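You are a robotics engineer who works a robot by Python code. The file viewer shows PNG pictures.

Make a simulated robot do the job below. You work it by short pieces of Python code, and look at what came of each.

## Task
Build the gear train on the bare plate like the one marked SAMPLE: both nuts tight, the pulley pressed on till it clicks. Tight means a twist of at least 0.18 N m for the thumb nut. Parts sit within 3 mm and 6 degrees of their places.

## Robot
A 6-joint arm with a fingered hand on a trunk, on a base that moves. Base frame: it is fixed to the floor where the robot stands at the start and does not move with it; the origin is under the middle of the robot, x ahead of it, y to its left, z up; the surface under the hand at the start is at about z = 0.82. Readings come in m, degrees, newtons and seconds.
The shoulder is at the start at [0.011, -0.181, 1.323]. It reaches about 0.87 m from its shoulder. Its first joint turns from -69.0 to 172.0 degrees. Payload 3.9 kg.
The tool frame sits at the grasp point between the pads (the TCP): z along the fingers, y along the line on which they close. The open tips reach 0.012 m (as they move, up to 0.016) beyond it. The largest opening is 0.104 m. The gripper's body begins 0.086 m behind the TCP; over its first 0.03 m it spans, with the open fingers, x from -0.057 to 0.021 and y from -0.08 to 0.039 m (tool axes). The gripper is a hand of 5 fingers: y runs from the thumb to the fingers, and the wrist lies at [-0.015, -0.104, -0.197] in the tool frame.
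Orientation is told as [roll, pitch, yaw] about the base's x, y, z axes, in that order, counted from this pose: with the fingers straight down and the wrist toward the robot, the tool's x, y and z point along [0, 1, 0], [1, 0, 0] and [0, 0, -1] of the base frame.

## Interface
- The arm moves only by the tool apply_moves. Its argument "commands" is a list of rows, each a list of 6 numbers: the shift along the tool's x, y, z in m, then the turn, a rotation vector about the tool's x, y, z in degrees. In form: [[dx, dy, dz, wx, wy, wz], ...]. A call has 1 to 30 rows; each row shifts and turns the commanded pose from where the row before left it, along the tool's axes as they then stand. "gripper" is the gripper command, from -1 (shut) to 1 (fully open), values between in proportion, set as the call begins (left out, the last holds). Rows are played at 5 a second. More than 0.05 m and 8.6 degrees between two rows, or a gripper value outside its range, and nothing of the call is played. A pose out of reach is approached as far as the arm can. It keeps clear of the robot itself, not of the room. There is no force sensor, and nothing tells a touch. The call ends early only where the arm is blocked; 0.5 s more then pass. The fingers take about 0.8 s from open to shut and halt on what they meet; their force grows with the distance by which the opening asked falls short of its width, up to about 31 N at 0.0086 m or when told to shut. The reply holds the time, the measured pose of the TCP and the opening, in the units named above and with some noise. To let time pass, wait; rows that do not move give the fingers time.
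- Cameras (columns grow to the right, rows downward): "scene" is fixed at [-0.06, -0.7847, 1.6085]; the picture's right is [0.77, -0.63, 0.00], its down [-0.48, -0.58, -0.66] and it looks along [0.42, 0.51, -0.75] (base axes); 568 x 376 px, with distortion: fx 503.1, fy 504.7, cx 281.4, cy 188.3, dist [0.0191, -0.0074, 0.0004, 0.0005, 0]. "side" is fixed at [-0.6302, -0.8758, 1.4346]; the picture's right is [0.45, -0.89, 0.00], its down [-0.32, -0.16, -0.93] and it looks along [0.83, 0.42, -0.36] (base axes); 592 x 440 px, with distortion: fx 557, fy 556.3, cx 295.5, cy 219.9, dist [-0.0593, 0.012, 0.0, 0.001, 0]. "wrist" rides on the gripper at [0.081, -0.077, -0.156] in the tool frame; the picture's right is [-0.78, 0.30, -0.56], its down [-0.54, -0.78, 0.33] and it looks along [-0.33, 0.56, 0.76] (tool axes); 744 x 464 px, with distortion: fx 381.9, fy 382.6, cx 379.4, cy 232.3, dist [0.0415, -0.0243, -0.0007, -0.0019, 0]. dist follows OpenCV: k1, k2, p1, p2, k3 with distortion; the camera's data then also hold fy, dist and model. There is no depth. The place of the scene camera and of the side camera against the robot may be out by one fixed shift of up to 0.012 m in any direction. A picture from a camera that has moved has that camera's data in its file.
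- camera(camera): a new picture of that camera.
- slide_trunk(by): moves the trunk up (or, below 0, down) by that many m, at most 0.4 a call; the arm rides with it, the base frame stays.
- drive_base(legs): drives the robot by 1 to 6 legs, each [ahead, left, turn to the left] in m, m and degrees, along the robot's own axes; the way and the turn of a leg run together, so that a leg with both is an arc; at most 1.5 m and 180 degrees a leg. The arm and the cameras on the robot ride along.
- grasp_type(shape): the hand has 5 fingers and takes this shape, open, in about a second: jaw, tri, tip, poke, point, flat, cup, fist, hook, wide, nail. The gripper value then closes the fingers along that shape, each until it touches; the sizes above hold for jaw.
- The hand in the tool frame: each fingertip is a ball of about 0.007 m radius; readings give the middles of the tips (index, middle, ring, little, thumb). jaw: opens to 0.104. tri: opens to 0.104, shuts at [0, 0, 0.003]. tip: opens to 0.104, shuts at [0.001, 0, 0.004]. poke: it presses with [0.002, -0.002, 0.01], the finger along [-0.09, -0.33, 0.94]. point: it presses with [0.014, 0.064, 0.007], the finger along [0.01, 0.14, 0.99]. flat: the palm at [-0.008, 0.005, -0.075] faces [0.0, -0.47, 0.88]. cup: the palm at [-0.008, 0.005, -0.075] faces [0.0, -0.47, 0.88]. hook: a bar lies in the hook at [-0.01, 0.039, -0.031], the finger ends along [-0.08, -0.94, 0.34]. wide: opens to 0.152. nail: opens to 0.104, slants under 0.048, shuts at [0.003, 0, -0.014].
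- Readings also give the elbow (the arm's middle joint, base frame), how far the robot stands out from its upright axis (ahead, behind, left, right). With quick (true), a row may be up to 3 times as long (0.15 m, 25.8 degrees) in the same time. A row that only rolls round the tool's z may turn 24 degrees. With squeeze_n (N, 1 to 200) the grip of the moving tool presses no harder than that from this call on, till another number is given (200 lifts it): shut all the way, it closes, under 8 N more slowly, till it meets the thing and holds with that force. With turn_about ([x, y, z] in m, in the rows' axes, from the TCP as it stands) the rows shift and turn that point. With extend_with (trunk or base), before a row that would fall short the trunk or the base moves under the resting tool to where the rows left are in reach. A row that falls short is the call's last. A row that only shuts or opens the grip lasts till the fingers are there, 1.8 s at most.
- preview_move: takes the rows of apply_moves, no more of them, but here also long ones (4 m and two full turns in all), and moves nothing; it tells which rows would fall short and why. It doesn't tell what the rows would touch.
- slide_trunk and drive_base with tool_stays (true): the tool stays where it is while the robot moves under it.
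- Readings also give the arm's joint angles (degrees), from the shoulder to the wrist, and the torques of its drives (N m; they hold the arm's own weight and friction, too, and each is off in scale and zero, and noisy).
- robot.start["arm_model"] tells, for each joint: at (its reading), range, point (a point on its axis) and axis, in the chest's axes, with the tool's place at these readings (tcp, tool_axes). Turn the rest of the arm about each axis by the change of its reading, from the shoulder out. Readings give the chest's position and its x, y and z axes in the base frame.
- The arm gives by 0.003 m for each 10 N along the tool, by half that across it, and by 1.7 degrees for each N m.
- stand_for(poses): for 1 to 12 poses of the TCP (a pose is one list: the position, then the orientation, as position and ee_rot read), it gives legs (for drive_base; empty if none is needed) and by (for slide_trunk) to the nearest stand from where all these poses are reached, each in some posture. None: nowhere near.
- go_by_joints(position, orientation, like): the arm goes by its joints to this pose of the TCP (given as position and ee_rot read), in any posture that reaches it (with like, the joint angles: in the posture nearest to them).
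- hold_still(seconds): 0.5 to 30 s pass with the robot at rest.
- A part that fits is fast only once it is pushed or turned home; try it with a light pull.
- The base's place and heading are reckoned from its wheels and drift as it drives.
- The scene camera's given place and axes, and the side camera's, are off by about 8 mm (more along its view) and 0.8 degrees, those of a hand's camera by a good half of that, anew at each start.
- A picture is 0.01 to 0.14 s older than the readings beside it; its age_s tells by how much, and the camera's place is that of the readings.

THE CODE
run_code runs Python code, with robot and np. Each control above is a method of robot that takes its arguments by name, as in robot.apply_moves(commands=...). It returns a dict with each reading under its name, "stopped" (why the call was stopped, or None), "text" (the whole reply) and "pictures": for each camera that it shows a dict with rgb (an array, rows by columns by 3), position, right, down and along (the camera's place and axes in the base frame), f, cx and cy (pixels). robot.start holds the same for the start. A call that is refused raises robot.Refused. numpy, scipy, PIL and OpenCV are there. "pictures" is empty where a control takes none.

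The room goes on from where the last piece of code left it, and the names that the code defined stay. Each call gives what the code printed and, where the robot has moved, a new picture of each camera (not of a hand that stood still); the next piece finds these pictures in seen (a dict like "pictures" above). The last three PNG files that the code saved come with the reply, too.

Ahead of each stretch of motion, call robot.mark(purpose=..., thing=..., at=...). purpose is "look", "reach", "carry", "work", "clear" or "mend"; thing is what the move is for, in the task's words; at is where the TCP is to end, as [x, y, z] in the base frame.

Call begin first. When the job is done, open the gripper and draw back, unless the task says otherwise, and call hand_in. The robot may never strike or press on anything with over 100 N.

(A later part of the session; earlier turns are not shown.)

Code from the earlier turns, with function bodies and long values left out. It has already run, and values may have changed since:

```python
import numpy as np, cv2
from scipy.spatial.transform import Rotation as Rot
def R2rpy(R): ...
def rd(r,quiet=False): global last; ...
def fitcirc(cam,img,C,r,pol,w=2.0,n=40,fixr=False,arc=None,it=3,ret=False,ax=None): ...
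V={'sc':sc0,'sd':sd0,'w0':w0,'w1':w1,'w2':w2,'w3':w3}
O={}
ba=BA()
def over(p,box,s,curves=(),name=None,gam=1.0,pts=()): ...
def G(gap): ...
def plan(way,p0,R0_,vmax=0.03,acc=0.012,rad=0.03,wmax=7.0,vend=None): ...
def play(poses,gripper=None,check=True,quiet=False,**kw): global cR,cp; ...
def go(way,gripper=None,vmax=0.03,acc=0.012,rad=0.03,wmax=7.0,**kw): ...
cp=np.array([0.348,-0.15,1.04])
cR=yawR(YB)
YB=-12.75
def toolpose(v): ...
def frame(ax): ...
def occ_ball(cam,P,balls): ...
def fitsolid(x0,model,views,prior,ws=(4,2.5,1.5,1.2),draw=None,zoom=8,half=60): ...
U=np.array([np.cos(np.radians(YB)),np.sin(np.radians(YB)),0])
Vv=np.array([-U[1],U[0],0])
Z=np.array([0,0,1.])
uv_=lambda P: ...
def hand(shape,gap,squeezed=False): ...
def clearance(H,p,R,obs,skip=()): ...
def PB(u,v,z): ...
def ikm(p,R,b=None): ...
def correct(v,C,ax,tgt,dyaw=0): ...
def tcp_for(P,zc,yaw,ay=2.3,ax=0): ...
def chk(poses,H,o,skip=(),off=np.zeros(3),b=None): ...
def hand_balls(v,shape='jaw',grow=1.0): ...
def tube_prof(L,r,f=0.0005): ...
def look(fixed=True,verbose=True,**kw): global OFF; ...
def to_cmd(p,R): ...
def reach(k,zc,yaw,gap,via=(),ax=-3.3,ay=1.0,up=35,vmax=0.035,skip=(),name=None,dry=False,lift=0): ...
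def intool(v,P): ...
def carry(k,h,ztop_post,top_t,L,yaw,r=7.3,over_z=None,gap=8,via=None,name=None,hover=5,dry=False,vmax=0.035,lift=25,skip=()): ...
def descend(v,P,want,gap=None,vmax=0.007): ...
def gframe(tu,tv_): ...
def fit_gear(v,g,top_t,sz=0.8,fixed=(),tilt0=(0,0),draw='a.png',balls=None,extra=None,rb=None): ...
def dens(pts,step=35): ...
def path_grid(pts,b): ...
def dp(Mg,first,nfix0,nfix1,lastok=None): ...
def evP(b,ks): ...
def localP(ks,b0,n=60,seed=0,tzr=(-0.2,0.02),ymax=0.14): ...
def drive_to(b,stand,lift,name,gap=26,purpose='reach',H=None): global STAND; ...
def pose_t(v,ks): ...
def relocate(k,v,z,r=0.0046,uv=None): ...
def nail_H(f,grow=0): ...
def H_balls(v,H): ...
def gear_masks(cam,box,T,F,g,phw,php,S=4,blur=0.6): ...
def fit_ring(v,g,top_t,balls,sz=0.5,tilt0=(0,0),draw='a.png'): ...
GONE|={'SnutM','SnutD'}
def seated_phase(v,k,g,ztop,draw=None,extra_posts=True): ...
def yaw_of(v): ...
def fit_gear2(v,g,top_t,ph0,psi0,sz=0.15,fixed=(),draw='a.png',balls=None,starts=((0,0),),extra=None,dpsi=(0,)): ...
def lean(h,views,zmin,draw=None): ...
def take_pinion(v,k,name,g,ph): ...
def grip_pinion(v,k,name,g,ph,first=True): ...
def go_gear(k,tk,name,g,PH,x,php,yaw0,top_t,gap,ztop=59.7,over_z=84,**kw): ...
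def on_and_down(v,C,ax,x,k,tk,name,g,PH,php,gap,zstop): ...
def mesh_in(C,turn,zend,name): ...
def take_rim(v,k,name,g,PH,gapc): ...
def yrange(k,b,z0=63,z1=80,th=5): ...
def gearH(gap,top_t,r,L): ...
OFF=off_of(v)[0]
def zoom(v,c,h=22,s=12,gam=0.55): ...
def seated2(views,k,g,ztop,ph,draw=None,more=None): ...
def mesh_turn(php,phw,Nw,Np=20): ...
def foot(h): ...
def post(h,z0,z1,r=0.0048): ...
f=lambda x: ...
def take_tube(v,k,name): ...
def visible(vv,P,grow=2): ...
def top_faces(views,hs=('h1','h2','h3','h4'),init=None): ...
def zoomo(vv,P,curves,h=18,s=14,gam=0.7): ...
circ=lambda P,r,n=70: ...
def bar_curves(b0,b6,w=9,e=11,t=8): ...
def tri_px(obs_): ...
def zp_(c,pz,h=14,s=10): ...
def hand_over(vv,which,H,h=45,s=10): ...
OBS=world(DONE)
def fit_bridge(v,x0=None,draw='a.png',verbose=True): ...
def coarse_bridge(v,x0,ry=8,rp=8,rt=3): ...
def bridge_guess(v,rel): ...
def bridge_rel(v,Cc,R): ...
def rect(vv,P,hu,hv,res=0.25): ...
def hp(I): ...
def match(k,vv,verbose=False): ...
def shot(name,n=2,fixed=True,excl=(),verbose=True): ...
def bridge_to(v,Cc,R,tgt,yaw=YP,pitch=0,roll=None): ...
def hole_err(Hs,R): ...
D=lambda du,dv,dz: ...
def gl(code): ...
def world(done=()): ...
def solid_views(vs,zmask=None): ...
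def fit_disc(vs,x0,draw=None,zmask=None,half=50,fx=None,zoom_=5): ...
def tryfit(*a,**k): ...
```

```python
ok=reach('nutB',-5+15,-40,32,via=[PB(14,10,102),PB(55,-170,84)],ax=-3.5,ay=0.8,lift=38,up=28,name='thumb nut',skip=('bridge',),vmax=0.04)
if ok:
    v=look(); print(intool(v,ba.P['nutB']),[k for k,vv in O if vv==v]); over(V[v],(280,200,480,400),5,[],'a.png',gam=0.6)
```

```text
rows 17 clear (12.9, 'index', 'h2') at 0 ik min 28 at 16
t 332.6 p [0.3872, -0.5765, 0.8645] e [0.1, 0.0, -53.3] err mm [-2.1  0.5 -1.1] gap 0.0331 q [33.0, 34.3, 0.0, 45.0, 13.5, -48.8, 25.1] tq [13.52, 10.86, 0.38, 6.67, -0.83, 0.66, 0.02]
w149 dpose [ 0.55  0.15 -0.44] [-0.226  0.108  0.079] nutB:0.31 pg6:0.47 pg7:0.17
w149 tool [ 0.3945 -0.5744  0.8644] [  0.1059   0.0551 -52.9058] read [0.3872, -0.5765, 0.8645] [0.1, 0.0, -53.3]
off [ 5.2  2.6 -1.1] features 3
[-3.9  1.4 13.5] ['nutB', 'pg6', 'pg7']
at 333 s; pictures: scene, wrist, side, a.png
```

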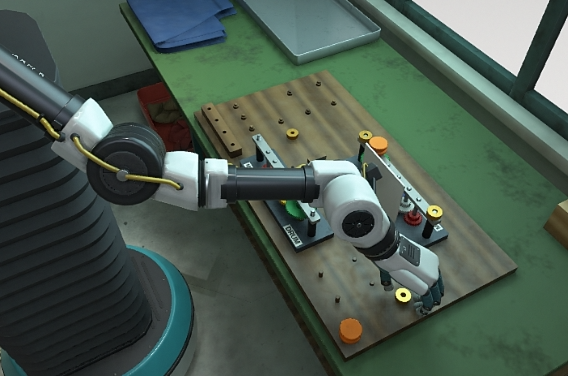

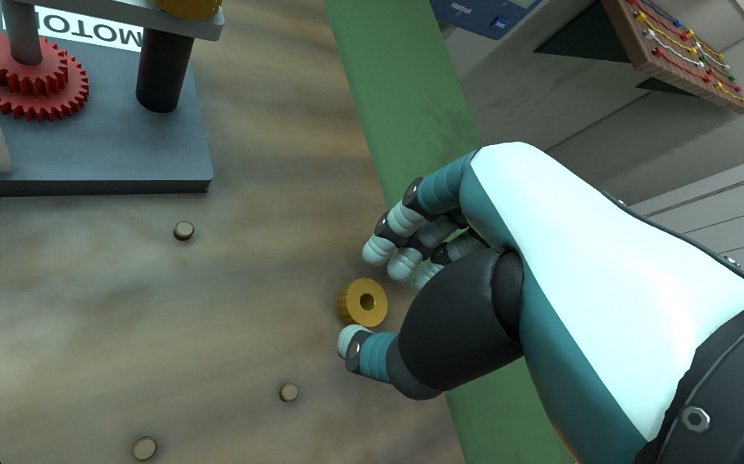

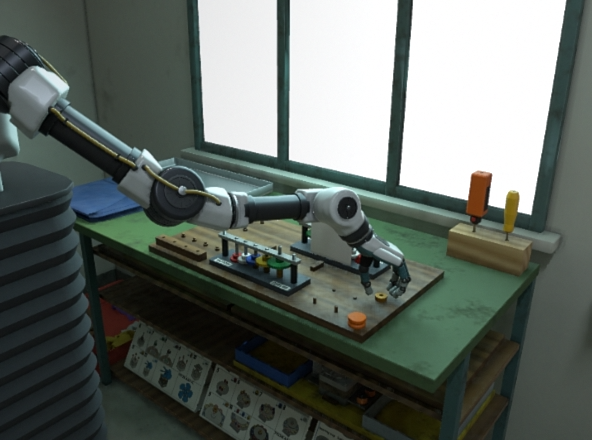

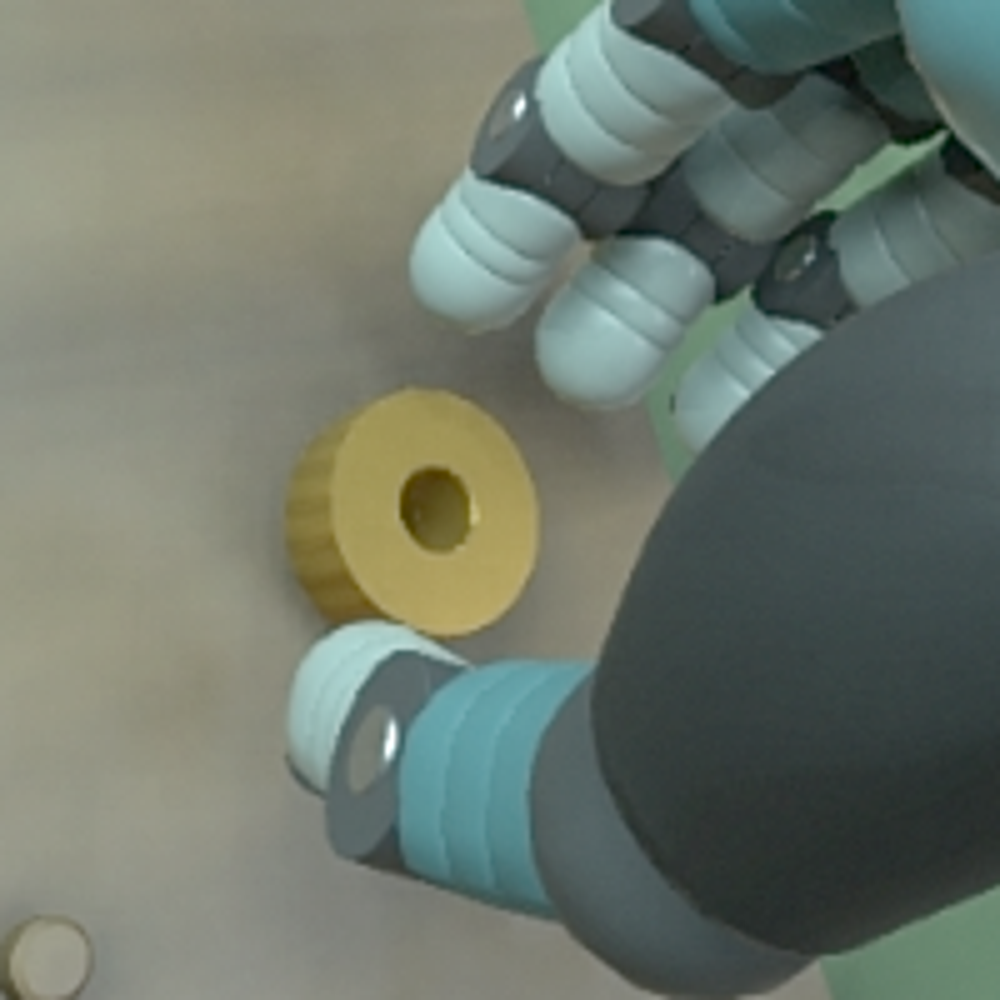

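```python
def fit_nut(v,top_t,sz=0.5,draw='a.png',r=12.8,L=10.8,bore=True,fixed=(),top_w=None,st=6):
    cam=ba.cam(v); tp,tR=toolpose(v); balls=hand_balls(v,grow=0.8); top=tp+tR@np.array(top_t)*1e-3 if top_w is None else top_w
    o=fitcirc(cam,V[v],top,0.0042,1,w=3.5,n=32) if bore else None
    if o is not None and (abs(o[1]-0.0042)>0.0006 or o[2]>0.6): o=None
    t=uv_(o[4]) if o is not None else uv_(top)
    def m_(x):
        F=frame(np.tan(np.radians(x[3]))*U+np.tan(np.radians(x[4]))*Vv+Z); return PB(*x[:3])-F[:,2]*L*1e-3,F,tube_prof(L*1e-3,r*1e-3,0.0003)
    def pri(x):
        T_=PB(*x[:3]); return np.r_[np.repeat((cam.proj(T_)-o[0])/0.25,6) if o is not None else [],np.repeat((T_-top)[2]*1e3/sz,3),x[3:]/st]
    vs=[(cam,V[v],lambda Lq,P:~occ_ball(cam,P,balls),0.25,1.0)]
    x,sd,res_=fitsolid([t[0],t[1],t[2],0,0],m_,vs,pri,ws=(3,2,1.3,1.2),draw=draw,zoom=8,half=42)
    C_,F,_=m_(x); T_=PB(*x[:3]); print('nut top',np.round(x,2),'+-',np.round(sd,2),'res %.2f'%res_,'bore',o is not None and round(o[1]*1e3,2),'in tool',np.round(tR.T@(T_-tp)*1e3,1))
    return T_,F[:,2]
Tn,axn=fit_nut(v,intool(v,ba.P['nutB']),sz=2,draw=None)
robot.mark(purpose='reach',thing='thumb nut',at=[float(a) for a in cp-0.014*Z])
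descend(v,ba.P['nutB'],(-3.6,0.6,-0.2),vmax=0.005)
v=look(fixed=False,verbose=False); t_=intool(v,ba.P['nutB']); print(t_); Tn,axn=fit_nut(v,t_,sz=2)
```

```text
nut top [  76.76 -258.12   -2.31    0.12    2.91] +- [0.06 0.25 0.38 0.58 0.64] res 0.41 bore 4.49 in tool [-4.4  1.9 14.4]
t 333.8 p [0.3879, -0.5775, 0.8507] e [0.1, 0.1, -53.2] err mm [-1.6  0.3 -1.2] gap 0.0331 q [35.1, 33.4, 0.0, 39.6, 13.1, -45.4, 23.7] tq [12.83, 9.89, 0.31, 5.99, -1.02, 0.74, -0.03]
w150 tool [ 0.3944 -0.576   0.8502] [  0.2819   0.0992 -53.0417] read [0.3879, -0.5775, 0.8507] [0.1, 0.1, -53.2]
off [ 4.9  1.8 -1.7] features 2
[-2.9  0.1 -0.8]
nut top [  76.55 -257.42   -2.49   -0.25    2.73] +- [0.07 0.36 0.5  0.6  0.53] res 0.40 bore 4.4 in tool [-2.9  0.1  0.3]
at 334 s; pictures: scene, wrist, side, a.png
```

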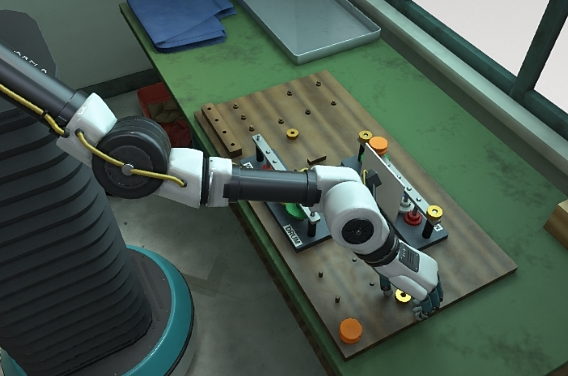

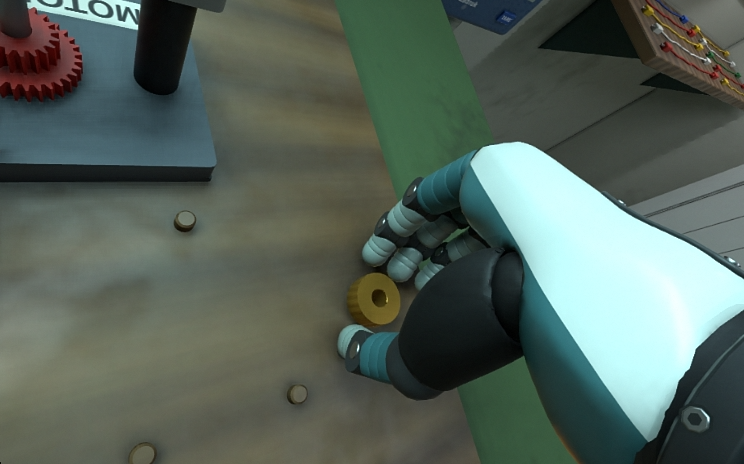

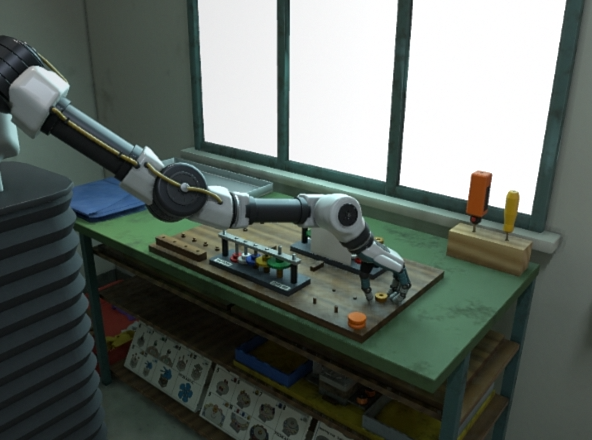

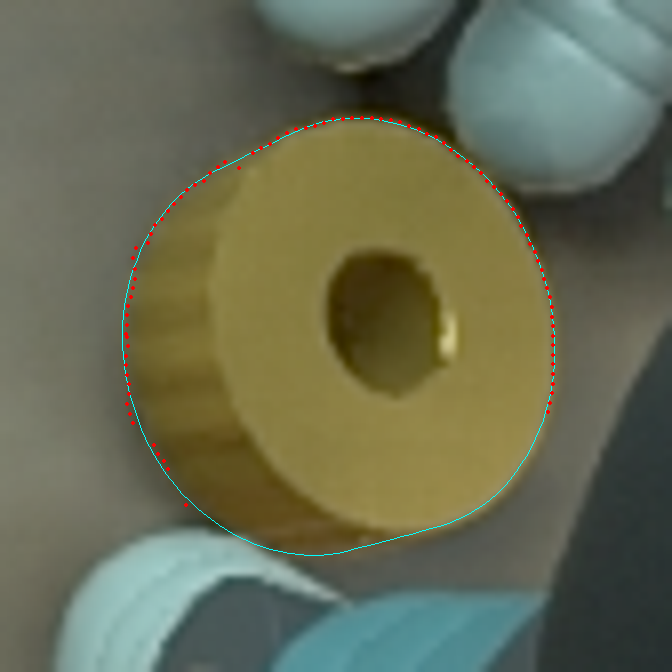

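```python
for L_,r_ in ((10.0,12.8),(10.0,12.7),(9.6,12.75)):
    for vv in ('w149','w150'): fit_nut(vv,intool(vv,ba.P['nutB']),sz=0.3,draw=None,L=L_,r=r_)
p2=cp+cR@((t_-np.array([-3.4,0.5,-0.5]))*1e-3)
play([(p2,cR)]*4,gripper=G(0.014),squeeze_n=7); print(last['fingertips']); GONE.add('nutB')
robot.mark(purpose='carry',thing='thumb nut',at=[float(a) for a in PB(0.7,-79.2,80)])
go([(cp+0.014*Z,cR)],vmax=0.005,acc=0.003); print(last['fingertips'])
v=look(verbose=False); Tn,axn=fit_nut(v,[-3.4,0.5,-0.6],L=10,r=12.75)
```

```text
nut top [  76.61 -257.22   -1.27   -0.25    2.7 ] +- [0.05 0.14 0.19 0.54 0.48] res 0.38 bore 4.48 in tool [-3.8  1.3 13.3]
nut top [  76.43 -256.58   -1.4    -0.31    2.35] +- [0.04 0.13 0.16 0.53 0.43] res 0.37 bore 4.4 in tool [-2.4 -0.5 -0.8]
nut top [  76.59 -256.73   -0.59   -0.28    3.09] +- [0.06 0.26 0.4  0.54 0.57] res 0.37 bore 4.48 in tool [-3.4  1.  12.6]
nut top [  76.47 -256.45   -1.25   -0.49    2.95] +- [0.05 0.17 0.23 0.58 0.47] res 0.27 bore 4.4 in tool [-2.3 -0.6 -1. ]
nut top [  76.54 -256.52   -0.35   -0.32    2.93] +- [0.06 0.29 0.44 0.57 0.63] res 0.41 bore 4.48 in tool [-3.3  0.8 12.3]
nut top [  76.44 -256.42   -1.24   -0.44    2.83] +- [0.05 0.17 0.23 0.55 0.5 ] res 0.39 bore 4.4 in tool [-2.2 -0.6 -1. ]
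t 335.4 p [0.3877, -0.5781, 0.8518] e [0.1, 0.0, -53.3] err mm [-2.  -0.9 -0.4] gap 0.0186 q [34.8, 33.4, 0.0, 40.3, 13.0, -45.7, 24.0] tq [13.47, 10.68, 0.23, 7.33, -1.0, 0.72, 0.01]
[[0.0058, 0.0147, 0.0037], [-0.0106, 0.0158, 0.0045], [-0.0273, 0.0093, 0.0005], [-0.0426, 0.0121, -0.0118], [0.0002, -0.0182, 0.003]]
t 336.6 p [0.3866, -0.5771, 0.8666] e [0.1, 0.0, -53.3] err mm [-3.1  0.1  0.4] gap 0.0189 q [32.8, 34.5, 0.0, 45.6, 13.8, -49.3, 25.1] tq [13.02, 11.05, -0.12, 6.46, -0.96, 0.71, -0.03]
[[0.0058, 0.0147, 0.0037], [-0.0106, 0.0158, 0.0045], [-0.0273, 0.0093, 0.0005], [-0.0426, 0.0121, -0.0118], [0.0002, -0.0182, 0.003]]
w151 tool [ 0.394  -0.5753  0.8665] [  0.146    0.0628 -52.8792] read [0.3866, -0.5771, 0.8666] [0.1, 0.0, -53.3]
off [4.3 2.  0.3] features 3
nut top [  75.64 -255.39   14.73    0.79    0.13] +- [0.06 0.18 0.25 0.53 0.48] res 0.43 bore 4.35 in tool [-2.  -1.  -0.6]
at 337 s; pictures: scene, wrist, side, a.png
```

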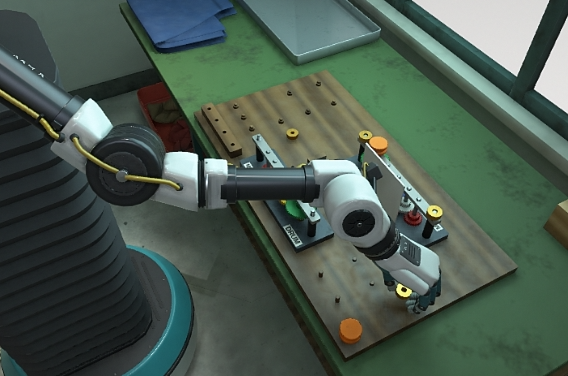

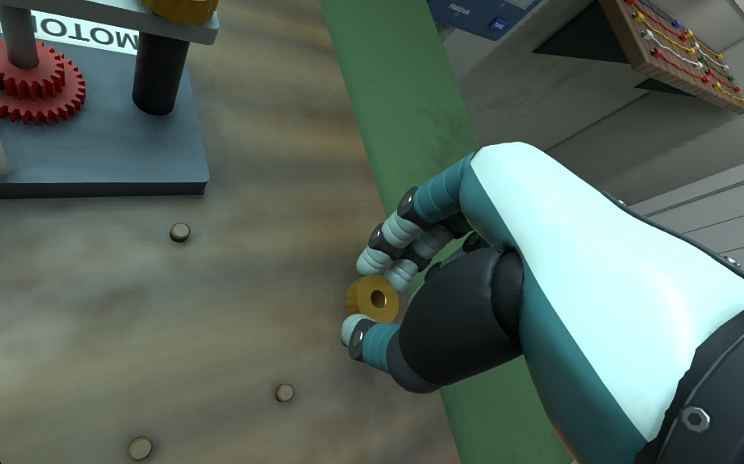

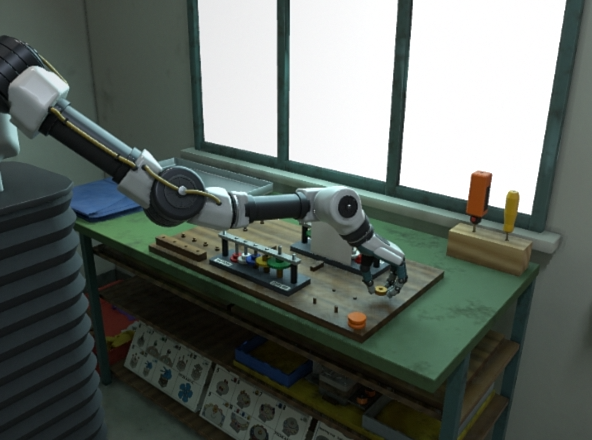

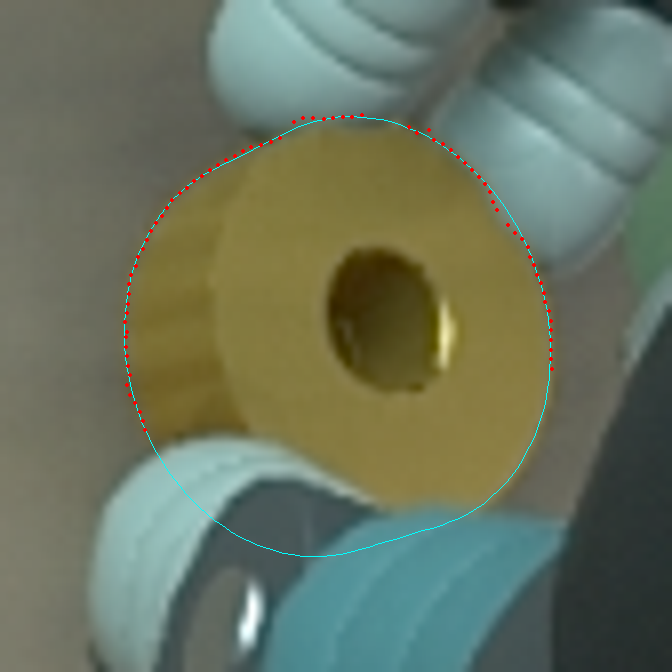

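```python
Tn,axn=fit_nut(v,[-2.5,-0.5,-0.6],L=10,r=12.75,bore=False,draw=None,sz=0.3)
ttN=np.array([-2.4,-0.7,-0.6])
if carry('nutB','studD',68,ttN,14,72,r=13,gap=19,name='thumb nut',lift=15,vmax=0.03,via=[(PB(60,-215,62),0.22),(PB(10,-105,97),0.85)],hover=5):
    v=look(); print(last['fingertips']); Tn,axn=fit_nut(v,ttN,L=10,r=12.75,bore=False,sz=0.3); print(uv_(ba.P['studD']),[k for k,vv in O if vv==v])
```

```text
nut top [  75.91 -255.52   14.73    2.9    -0.58] +- [0.13 0.13 0.17 0.96 0.65] res 0.43 bore False in tool [-2.  -0.7 -0.6]
rows 21 clear (12.8, 'index', 'drum') at 20 ik min 19 at 20
t 342.2 p [0.3529, -0.3888, 0.9378] e [0.0, -0.2, 58.7] err mm [ 0.2 -1.6 -0.7] gap 0.019 q [24.0, 45.6, 0.0, 76.4, 78.7, -94.8, -73.6] tq [11.41, 11.19, 0.84, 5.95, 0.01, 0.12, 0.0]
w152 dpose [-1.03  0.34 -0.49] [-0.02   0.045  0.1  ] drum:0.01 nutA:0.01
w152 tool [ 0.3576 -0.3858  0.9381] [ 0.1371 -0.1105 59.0473] read [0.3529, -0.3888, 0.9378] [0.0, -0.2, 58.7]
off [ 4.8  1.3 -0.4] features 6
[[0.0066, 0.014, 0.0033], [-0.0106, 0.0158, 0.0045], [-0.0273, 0.0093, 0.0005], [-0.0426, 0.0121, -0.0118], [-0.0015, -0.019, 0.0038]]
nut top [  2.69 -80.21  86.36   0.13  -2.66] +- [0.11 0.11 0.17 0.76 0.75] res 0.39 bore False in tool [-3.  -1.6 -0.6]
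[  0.7 -79.2  68.1] ['LM1', 'LM2', 'LD1', 'LD2', 'drum', 'nutA']
at 342 s; pictures: scene, wrist, side, a.png
```

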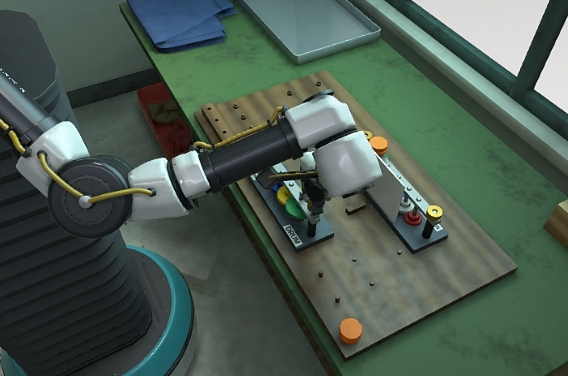

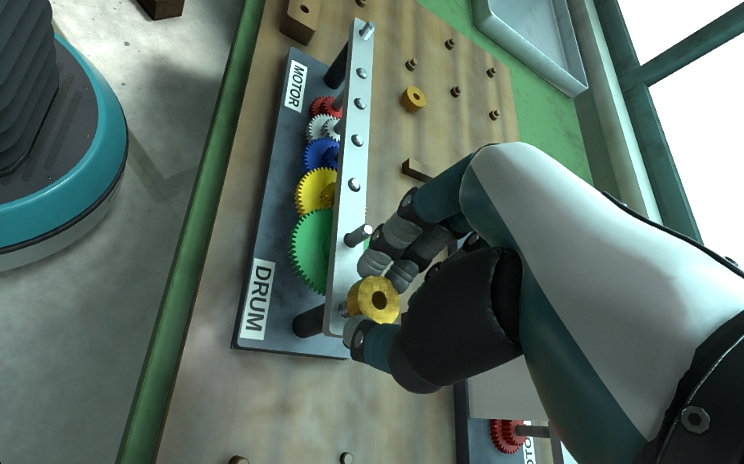

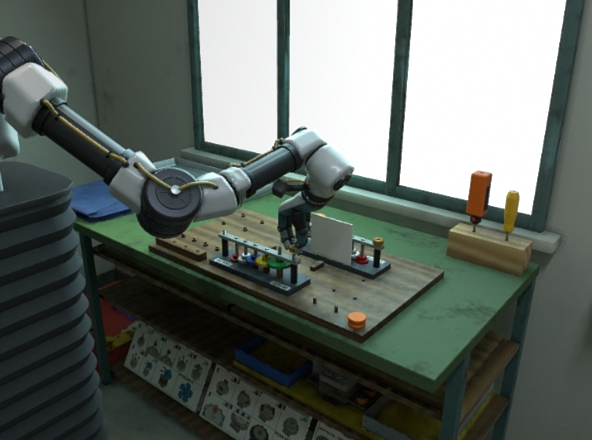

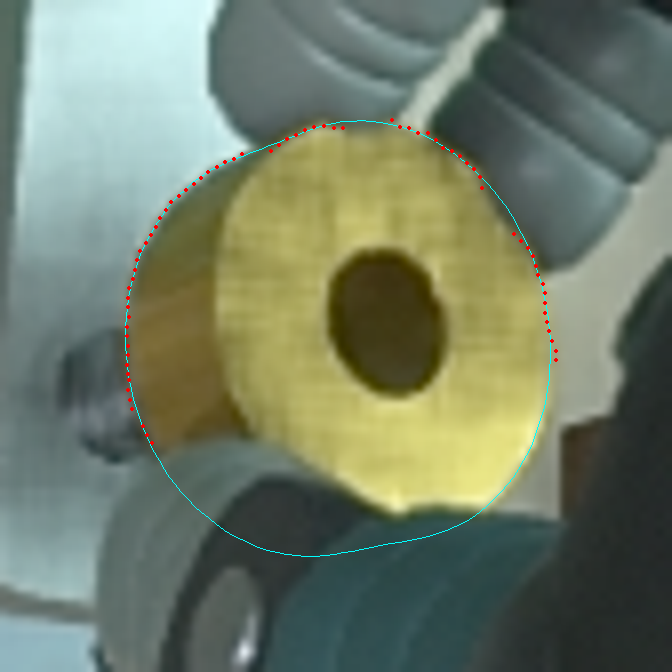

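```python
Tn,axn=fit_nut(v,ttN,L=10,r=12.75,sz=0.3,draw=None,st=2)
SD=uv_(ba.P['studD'])
pa,Ra=correct(v,Tn-0.014*axn,Z+(axn-Z)*0.3,PB(SD[0],SD[1],69.5))
robot.mark(purpose='carry',thing='thumb nut',at=[float(a) for a in pa-0.004*Z])
play([(pa,Ra)]+plan([(pa-0.0042*Z,Ra)],pa,Ra,vmax=0.002,acc=0.002)); print(last['fingertips'])
v=look(); Tn,axn=fit_nut(v,ttN,L=10,r=12.75,sz=0.7)
```

```text
nut top [  2.76 -80.01  86.38   0.72  -1.03] +- [0.11 0.08 0.17 0.51 0.56] res 0.41 bore 4.55 in tool [-3.  -1.3 -0.6]
t 343.2 p [0.3499, -0.3873, 0.9307] e [-0.2, 0.3, 58.8] err mm [-1.1 -1.2 -0.7] gap 0.019 q [23.0, 45.4, 0.0, 76.9, 78.1, -94.0, -73.9] tq [11.23, 11.22, 0.36, 5.67, 0.16, 0.23, 0.02]
[[0.0066, 0.014, 0.0033], [-0.0106, 0.0147, 0.0048], [-0.0273, 0.0093, 0.0005], [-0.0426, 0.0121, -0.0118], [0.0002, -0.0191, 0.0026]]
w153 dpose [ 0.01 -0.65 -0.24] [-0.009  0.005  0.001] drum:0.01 nutA:0.00
w153 tool [ 0.3556 -0.3848  0.9312] [-0.2602  0.3838 59.1649] read [0.3499, -0.3873, 0.9307] [-0.2, 0.3, 58.8]
off [ 4.6  1.3 -0.2] features 6
nut top [  0.67 -79.51  79.53   0.41  -0.9 ] +- [0.2  0.13 0.33 0.49 0.62] res 0.43 bore 4.55 in tool [-3.  -1.4 -0.7]
at 343 s; pictures: scene, wrist, side, a.png
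```

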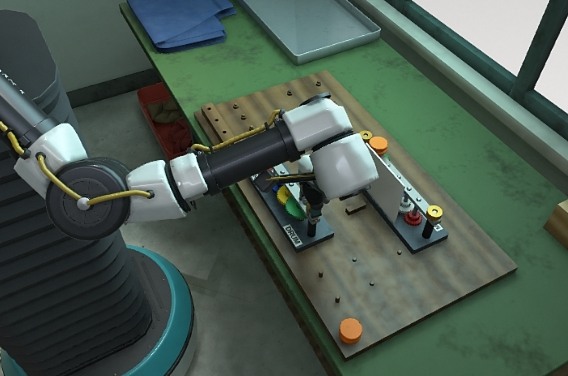

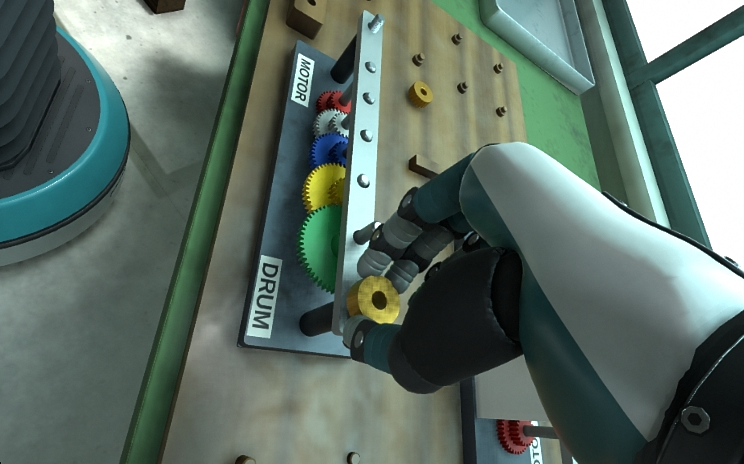

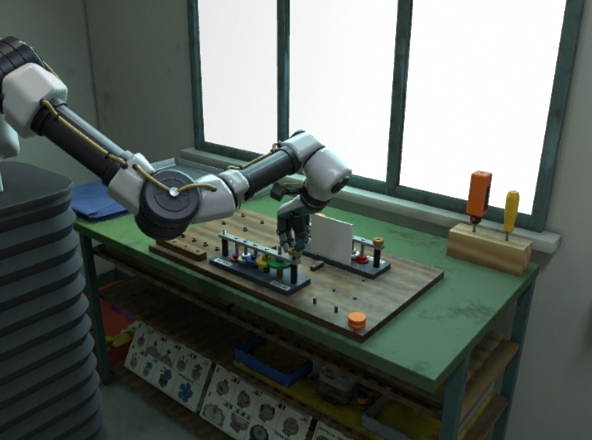

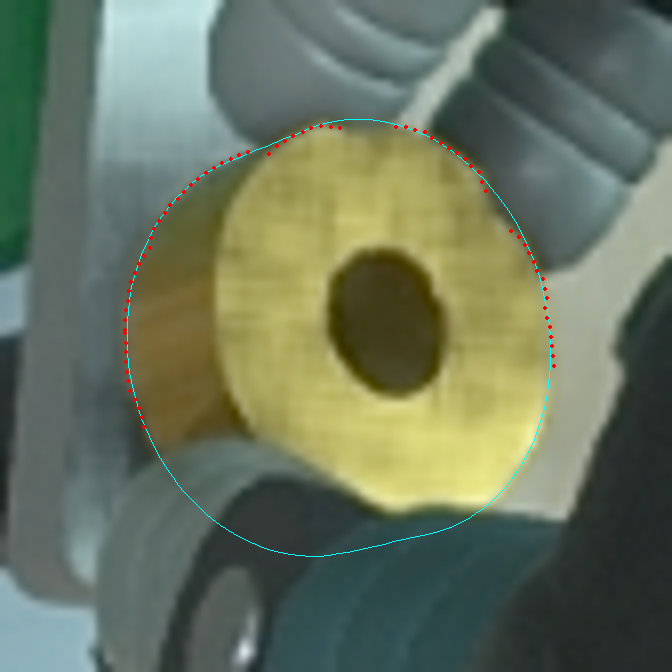

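```python
def nut_state(v,z_guess,S):
    """height of the nut's top, from its bore, given that it is on the stud's axis"""
    cam=ba.cam(v); o=fitcirc(cam,V[v],PB(S[0],S[1],z_guess),0.0045,1,w=3.5,n=32); tp,tR=toolpose(v)
    if o is None: print('no bore'); return None
    zs=np.arange(z_guess-8,z_guess+8,0.02); e=np.linalg.norm(cam.proj(np.array([PB(S[0],S[1],z) for z in zs]))-o[0],axis=1); z=zs[e.argmin()]
    print(v,'bore px',np.round(o[0],2),'r %.2f rms %.2f'%(o[1]*1e3,o[2]),'z %.2f miss %.2f px'%(z,e.min()),'in tool',intool(v,PB(S[0],S[1],z)),'tool z %.2f'%uv_(tp)[2],'lag %.2f'%((tp-V[v]['cmd'][0])[2]*1e3))
    return z
z=nut_state(v,79.5,SD)
play(plan([(cp-0.0035*Z,cR)],cp,cR,vmax=0.0018,acc=0.002)); print(last['fingertips'])
v=look(fixed=False,verbose=False); z=nut_state(v,76.5,SD); over(V[v],(320,240,430,360),8,[],'a.png',gam=0.7)
```

```text
w153 bore px [379.05 299.73] r 4.55 rms 0.22 z 79.36 miss 0.38 px in tool [-2.9 -1.1 -0.5] tool z 78.90 lag -0.16
t 344.0 p [0.3496, -0.3864, 0.9277] e [-0.3, 0.3, 58.8] err mm [-1.4 -0.3 -0.2] gap 0.019 q [23.0, 45.2, 0.0, 76.4, 77.9, -93.8, -74.4] tq [11.43, 11.94, 0.08, 5.4, -0.16, 0.02, -0.09]
[[0.006, 0.015, 0.0033], [-0.0106, 0.0147, 0.0048], [-0.0273, 0.0093, 0.0005], [-0.0426, 0.0121, -0.0118], [0.0002, -0.0191, 0.0026]]
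w154 tool [ 0.3554 -0.385   0.9273] [-0.2054  0.3248 59.1654] read [0.3496, -0.3864, 0.9277] [-0.3, 0.3, 58.8]
off [ 4.5  1.2 -0.5] features 6
w154 bore px [378.91 299.31] r 4.53 rms 0.12 z 75.24 miss 0.20 px in tool [-3.  -0.9 -0.3] tool z 75.10 lag -0.53
at 344 s; pictures: scene, wrist, side, a.png
```

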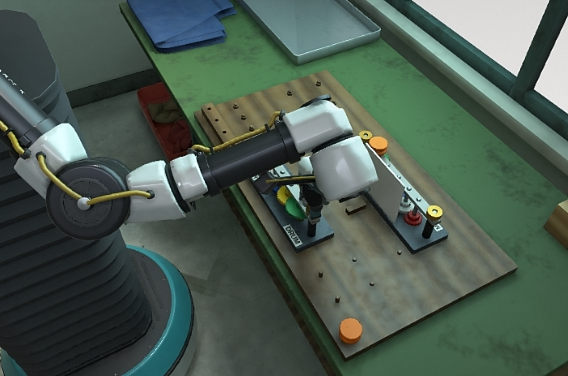

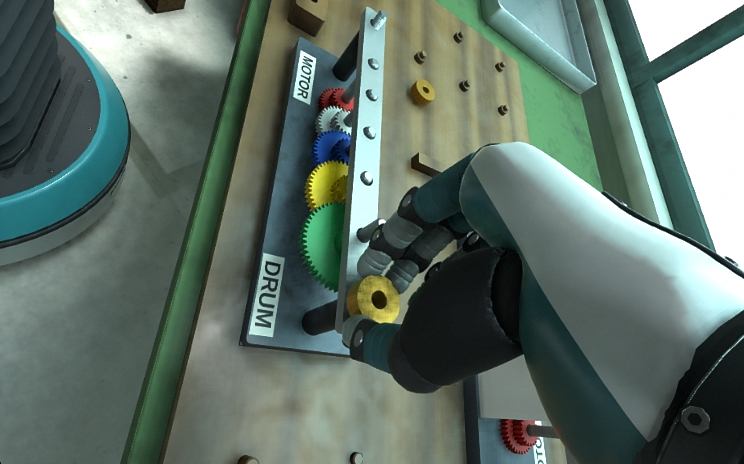

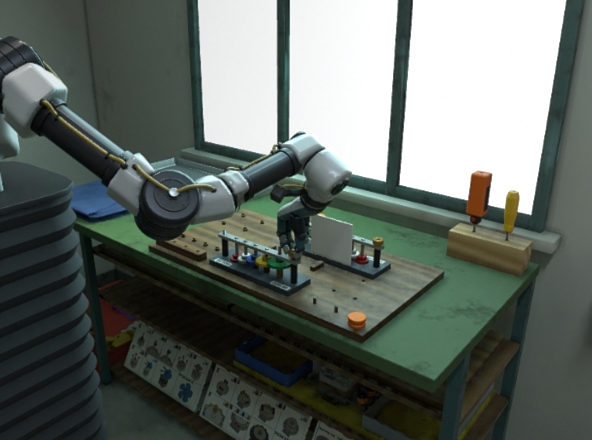

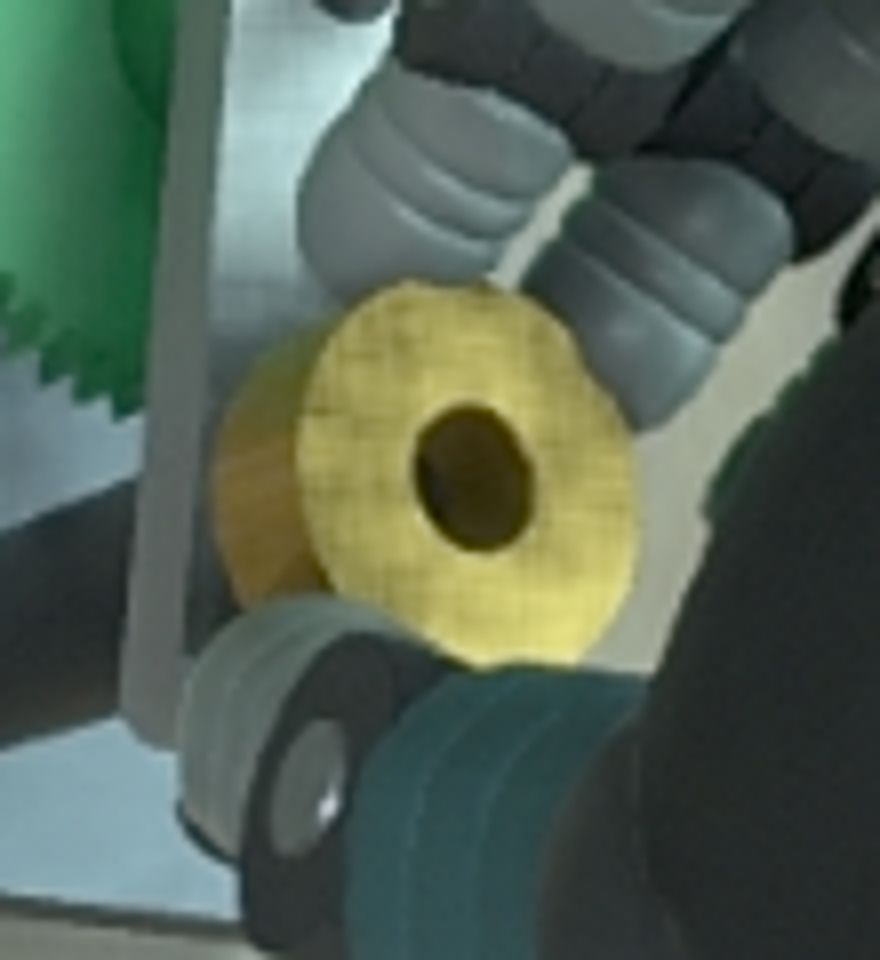

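```python
play(plan([(cp-0.0027*Z,cR)],cp,cR,vmax=0.0014,acc=0.002)); print(last['fingertips'])
v=look(fixed=False,verbose=False); z=nut_state(v,74,SD); over(V[v],(320,240,430,360),8,[],'a.png',gam=0.7)
```

```text
t 344.7 p [0.3487, -0.3872, 0.9275] e [-0.4, 0.3, 58.9] err mm [-2.3 -1.1  2.3] gap 0.0193 q [22.8, 45.1, 0.0, 76.4, 77.9, -93.5, -74.5] tq [9.19, 10.66, 0.66, 4.37, -0.13, -0.31, 0.01]
[[0.006, 0.014, 0.0033], [-0.0106, 0.0147, 0.0048], [-0.0273, 0.0093, 0.0005], [-0.0426, 0.0121, -0.0118], [0.0002, -0.0191, 0.0026]]
w155 tool [ 0.3554 -0.3848  0.926 ] [-0.2778  0.2957 59.1636] read [0.3487, -0.3872, 0.9275] [-0.4, 0.3, 58.9]
off [4.5 1.3 0.8] features 5
w155 bore px [379.88 299.42] r 4.58 rms 0.13 z 74.68 miss 0.19 px in tool [-3.1 -1.  -1. ] tool z 73.70 lag 0.84
at 345 s; pictures: scene, wrist, side, a.png
```

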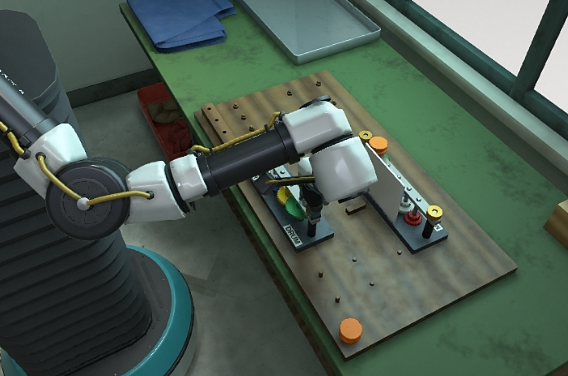

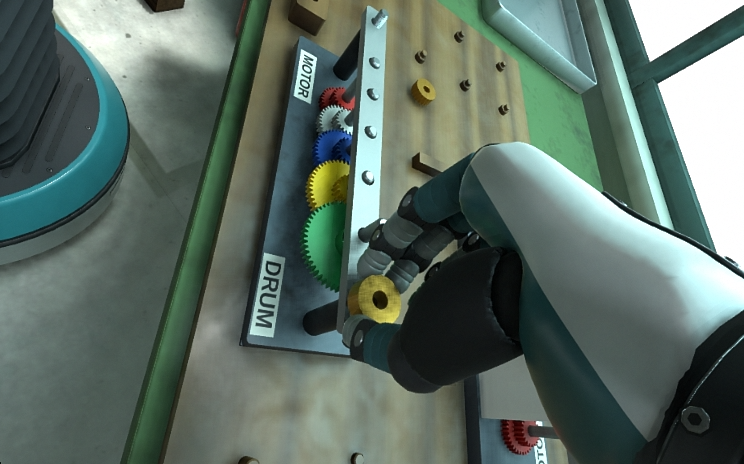

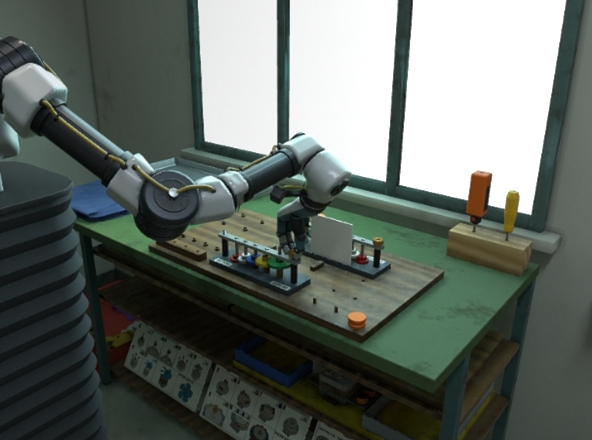

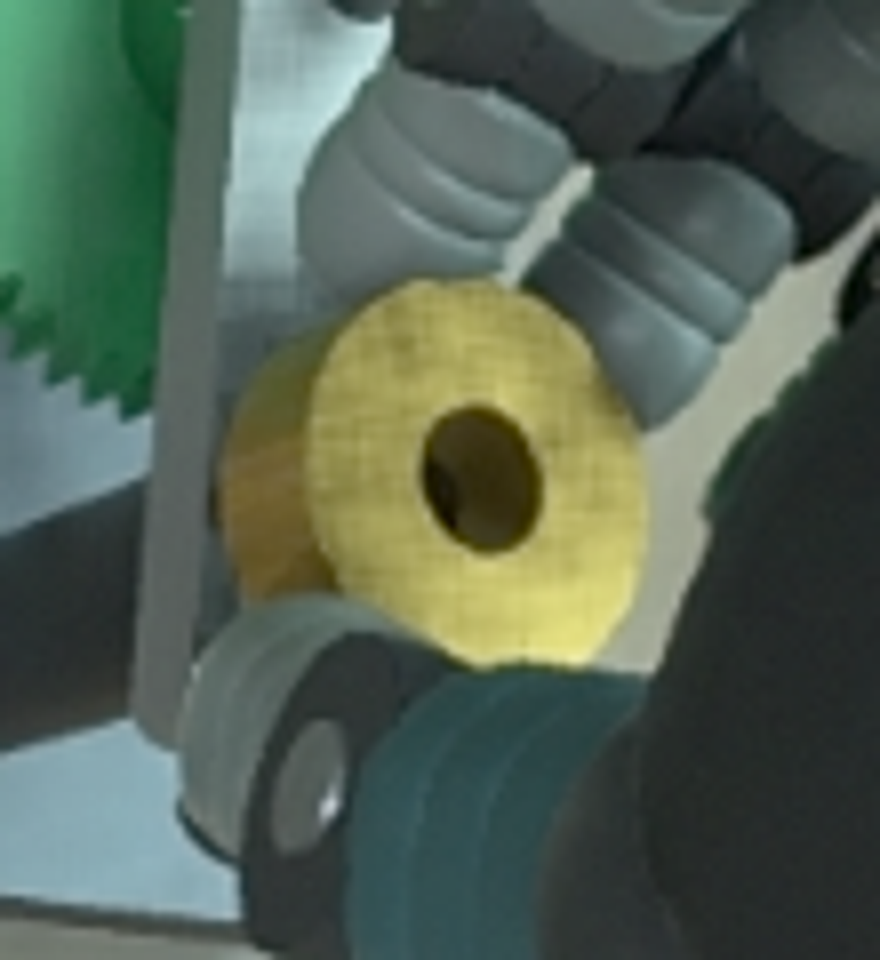

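```python
def profile(total,vmax,acc):
    n=1
    while True:
        w=np.minimum(np.minimum(np.arange(1,n+1),np.arange(n,0,-1))*acc,vmax)
        if w.sum()>=abs(total): return w*total/w.sum()
        n+=1
def spin(deg,a,vmax=12,acc=5,pre=0,gripper=None,squeeze_n=None,pre_row=None):
    """clockwise (seen from above) about the tool point a (mm); pre: rows of rest first"""
    global cp,cR
    a=np.array([a[0],a[1],0])*1e-3; rows=[[0.]*6 for _ in range(pre)]
    if pre_row is not None: rows=[[float(t) for t in pre_row]]+rows[1:]
    rows+=[[0,0,0,0,0,float(w)] for w in profile(deg,vmax,acc)] if deg else []
    kw=dict(commands=rows,turn_about=[float(t) for t in a])
    if gripper is not None: kw['gripper']=gripper
    if squeeze_n is not None: kw['squeeze_n']=squeeze_n
    r=robot.apply_moves(**kw); rd(r,True)
    for w in rows:
        c_=cp+cR@a+cR@np.array(w[:3]); cR=cR@Rot.from_rotvec(w[3:],degrees=True).as_matrix(); cp=c_-cR@a
    e=np.array(last['position'])-cp; ye=(last['ee_rot'][2]-R2rpy(cR)[2]+180)%360-180
    print('t %.1f rows %d stopped %s yaw %.1f yaw err %.2f err'%(last['time_s'],len(rows),r['stopped'],last['ee_rot'][2]-YB,ye),np.round(e*1e3,1),'gap',last['finger_gap'],'tq',last['joint torques'][4:])
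    return r
def path_ok(deg,a,gap,skip,squeezed=False):
    a=np.array([a[0],a[1],0])*1e-3; ps=[]
    for w in np.linspace(0,deg,16):
        R=cR@Rot.from_rotvec([0,0,w],degrees=True).as_matrix(); ps.append((cp+cR@a-R@a,R))
    return chk(ps,hand('jaw',gap,squeezed),OBS,skip=skip,off=OFF)
aN=np.array([-3.0,-0.9]); c,m=path_ok(150,aN,19,('studD','slA'),True)
if c>3 and m>5:
    robot.mark(purpose='work',thing='thumb nut',at=[float(t) for t in cp])
    spin(150,aN,vmax=10,acc=4); print(last['fingertips'])
    v=look(fixed=False); z=nut_state(v,74.2,SD); over(V[v],(320,240,430,360),8,[],'a.png',gam=0.7)
```

```text
rows 16 clear (5.7, 'index', 'drum') at 0 ik min 19 at 15
t 348.3 rows 17 stopped None yaw -78.2 yaw err 0.10 err [-2.5 -0.1  0.7] gap 0.0165 tq [-1.03, -0.39, -0.18]
[[0.0067, 0.0149, 0.0045], [-0.0106, 0.0147, 0.0048], [-0.0273, 0.0093, 0.0005], [-0.0426, 0.0121, -0.0118], [0.0008, -0.0174, 0.0032]]
w156 dpose [-0.02 -0.12  0.04] [ 0.002 -0.     0.   ] drum:0.00
w156 tool [ 0.3589 -0.388   0.9259] [  0.3756  -0.3804 -90.6567] read [0.3535, -0.3895, 0.9259] [0.3, -0.4, -91.0]
off [2.8 1.4 0.7] features 1
w156 bore px [376.74 297.61] r 4.38 rms 0.25 z 74.04 miss 0.50 px in tool [-1.3 -0.7 -0.5] tool z 73.60 lag 0.70
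at 348 s; pictures: scene, wrist, side, a.png
```

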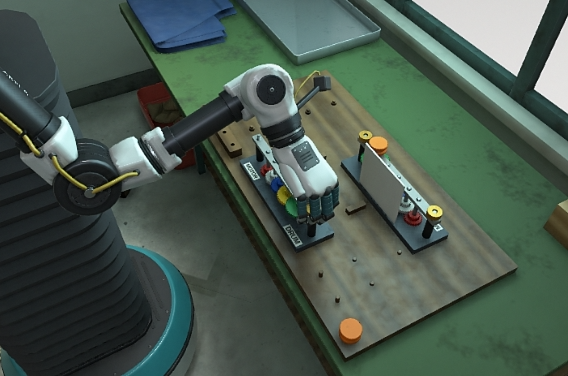

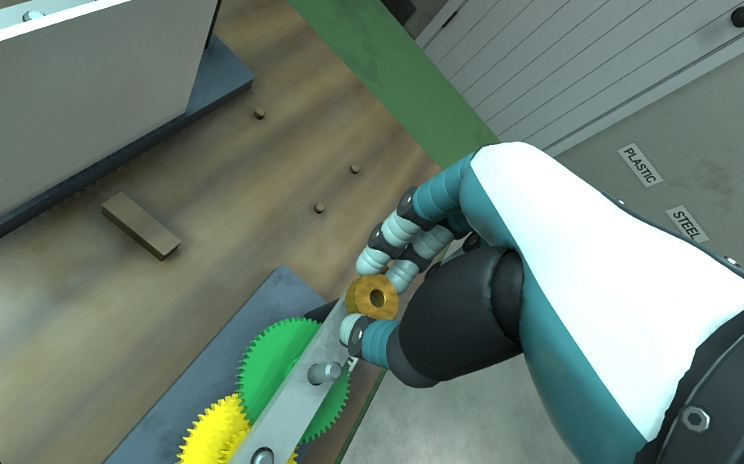

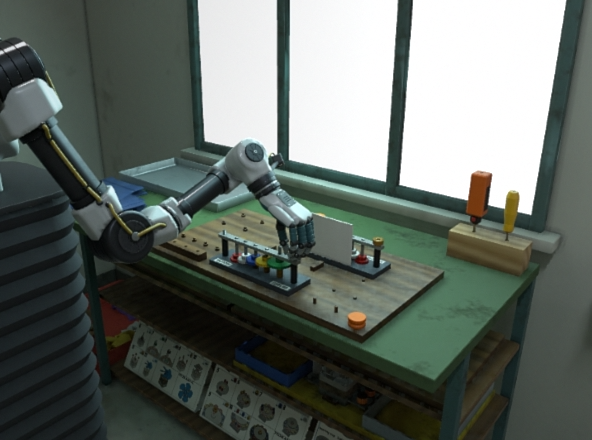

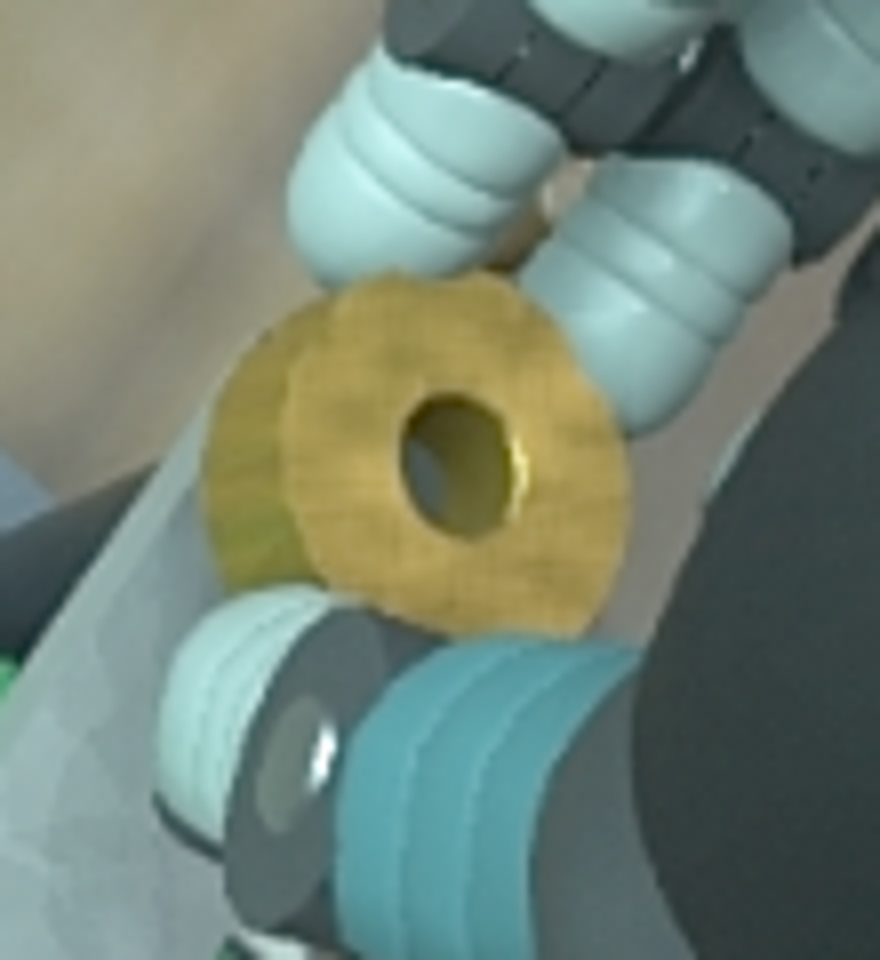

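```python
n_=np.array([-2.6,-0.8,0]); Rb1=V['w155']['cmd'][1]; Rb2=cR
dO=np.array([1.7,-0.1,0]); aR=n_[:2]+np.linalg.solve((Rb1-Rb2)[:2,:2],dO[:2]); print(aR)
for gp in (28,30): path_ok(-145,aN,gp,('studD','slA'))
path_ok(-10,aN,29,('studD','slA'))
spin(-145,aN,vmax=20,acc=7,pre=2,gripper=G(0.029),pre_row=[0,0,-0.0005,0,0,0]); print(last['fingertips'])
v=look(fixed=False); z=nut_state(v,74.2,SD); over(V[v],(320,240,430,360),8,[],'a.png',gam=0.7)
```

```text
[-3.4598 -0.6057]
rows 16 clear (2.5, 'index', 'drum') at 15 ik min 18 at 0
rows 16 clear (1.7, 'index', 'drum') at 15 ik min 18 at 0
rows 16 clear (4.9, 'thumb', 'drum') at 0 ik min 18 at 0
t 351.9 rows 12 stopped None yaw 66.8 yaw err 0.20 err [-2.9  0.5 -1.3] gap 0.03 tq [-0.07, 0.19, 0.08]
[[0.0058, 0.0223, 0.0036], [-0.0113, 0.0222, 0.0039], [-0.0285, 0.0221, 0.0004], [-0.0418, 0.0237, -0.012], [-0.0007, -0.022, 0.0034]]
w157 dpose [-0.12 -0.25 -0.42] [-0.092  0.059 -0.011] nutA:0.02
w157 tool [ 0.355  -0.3838  0.9254] [-0.2699 -0.0131 54.4574] read [0.3483, -0.3855, 0.9244] [-0.1, -0.1, 54.1]
off [ 3.8  2.2 -0.2] features 5
w157 bore px [381.66 300.58] r 4.60 rms 0.11 z 74.48 miss 0.05 px in tool [-4.1 -1.3 -1.4] tool z 73.20 lag -0.24
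at 352 s; pictures: scene, wrist, side, a.png
```

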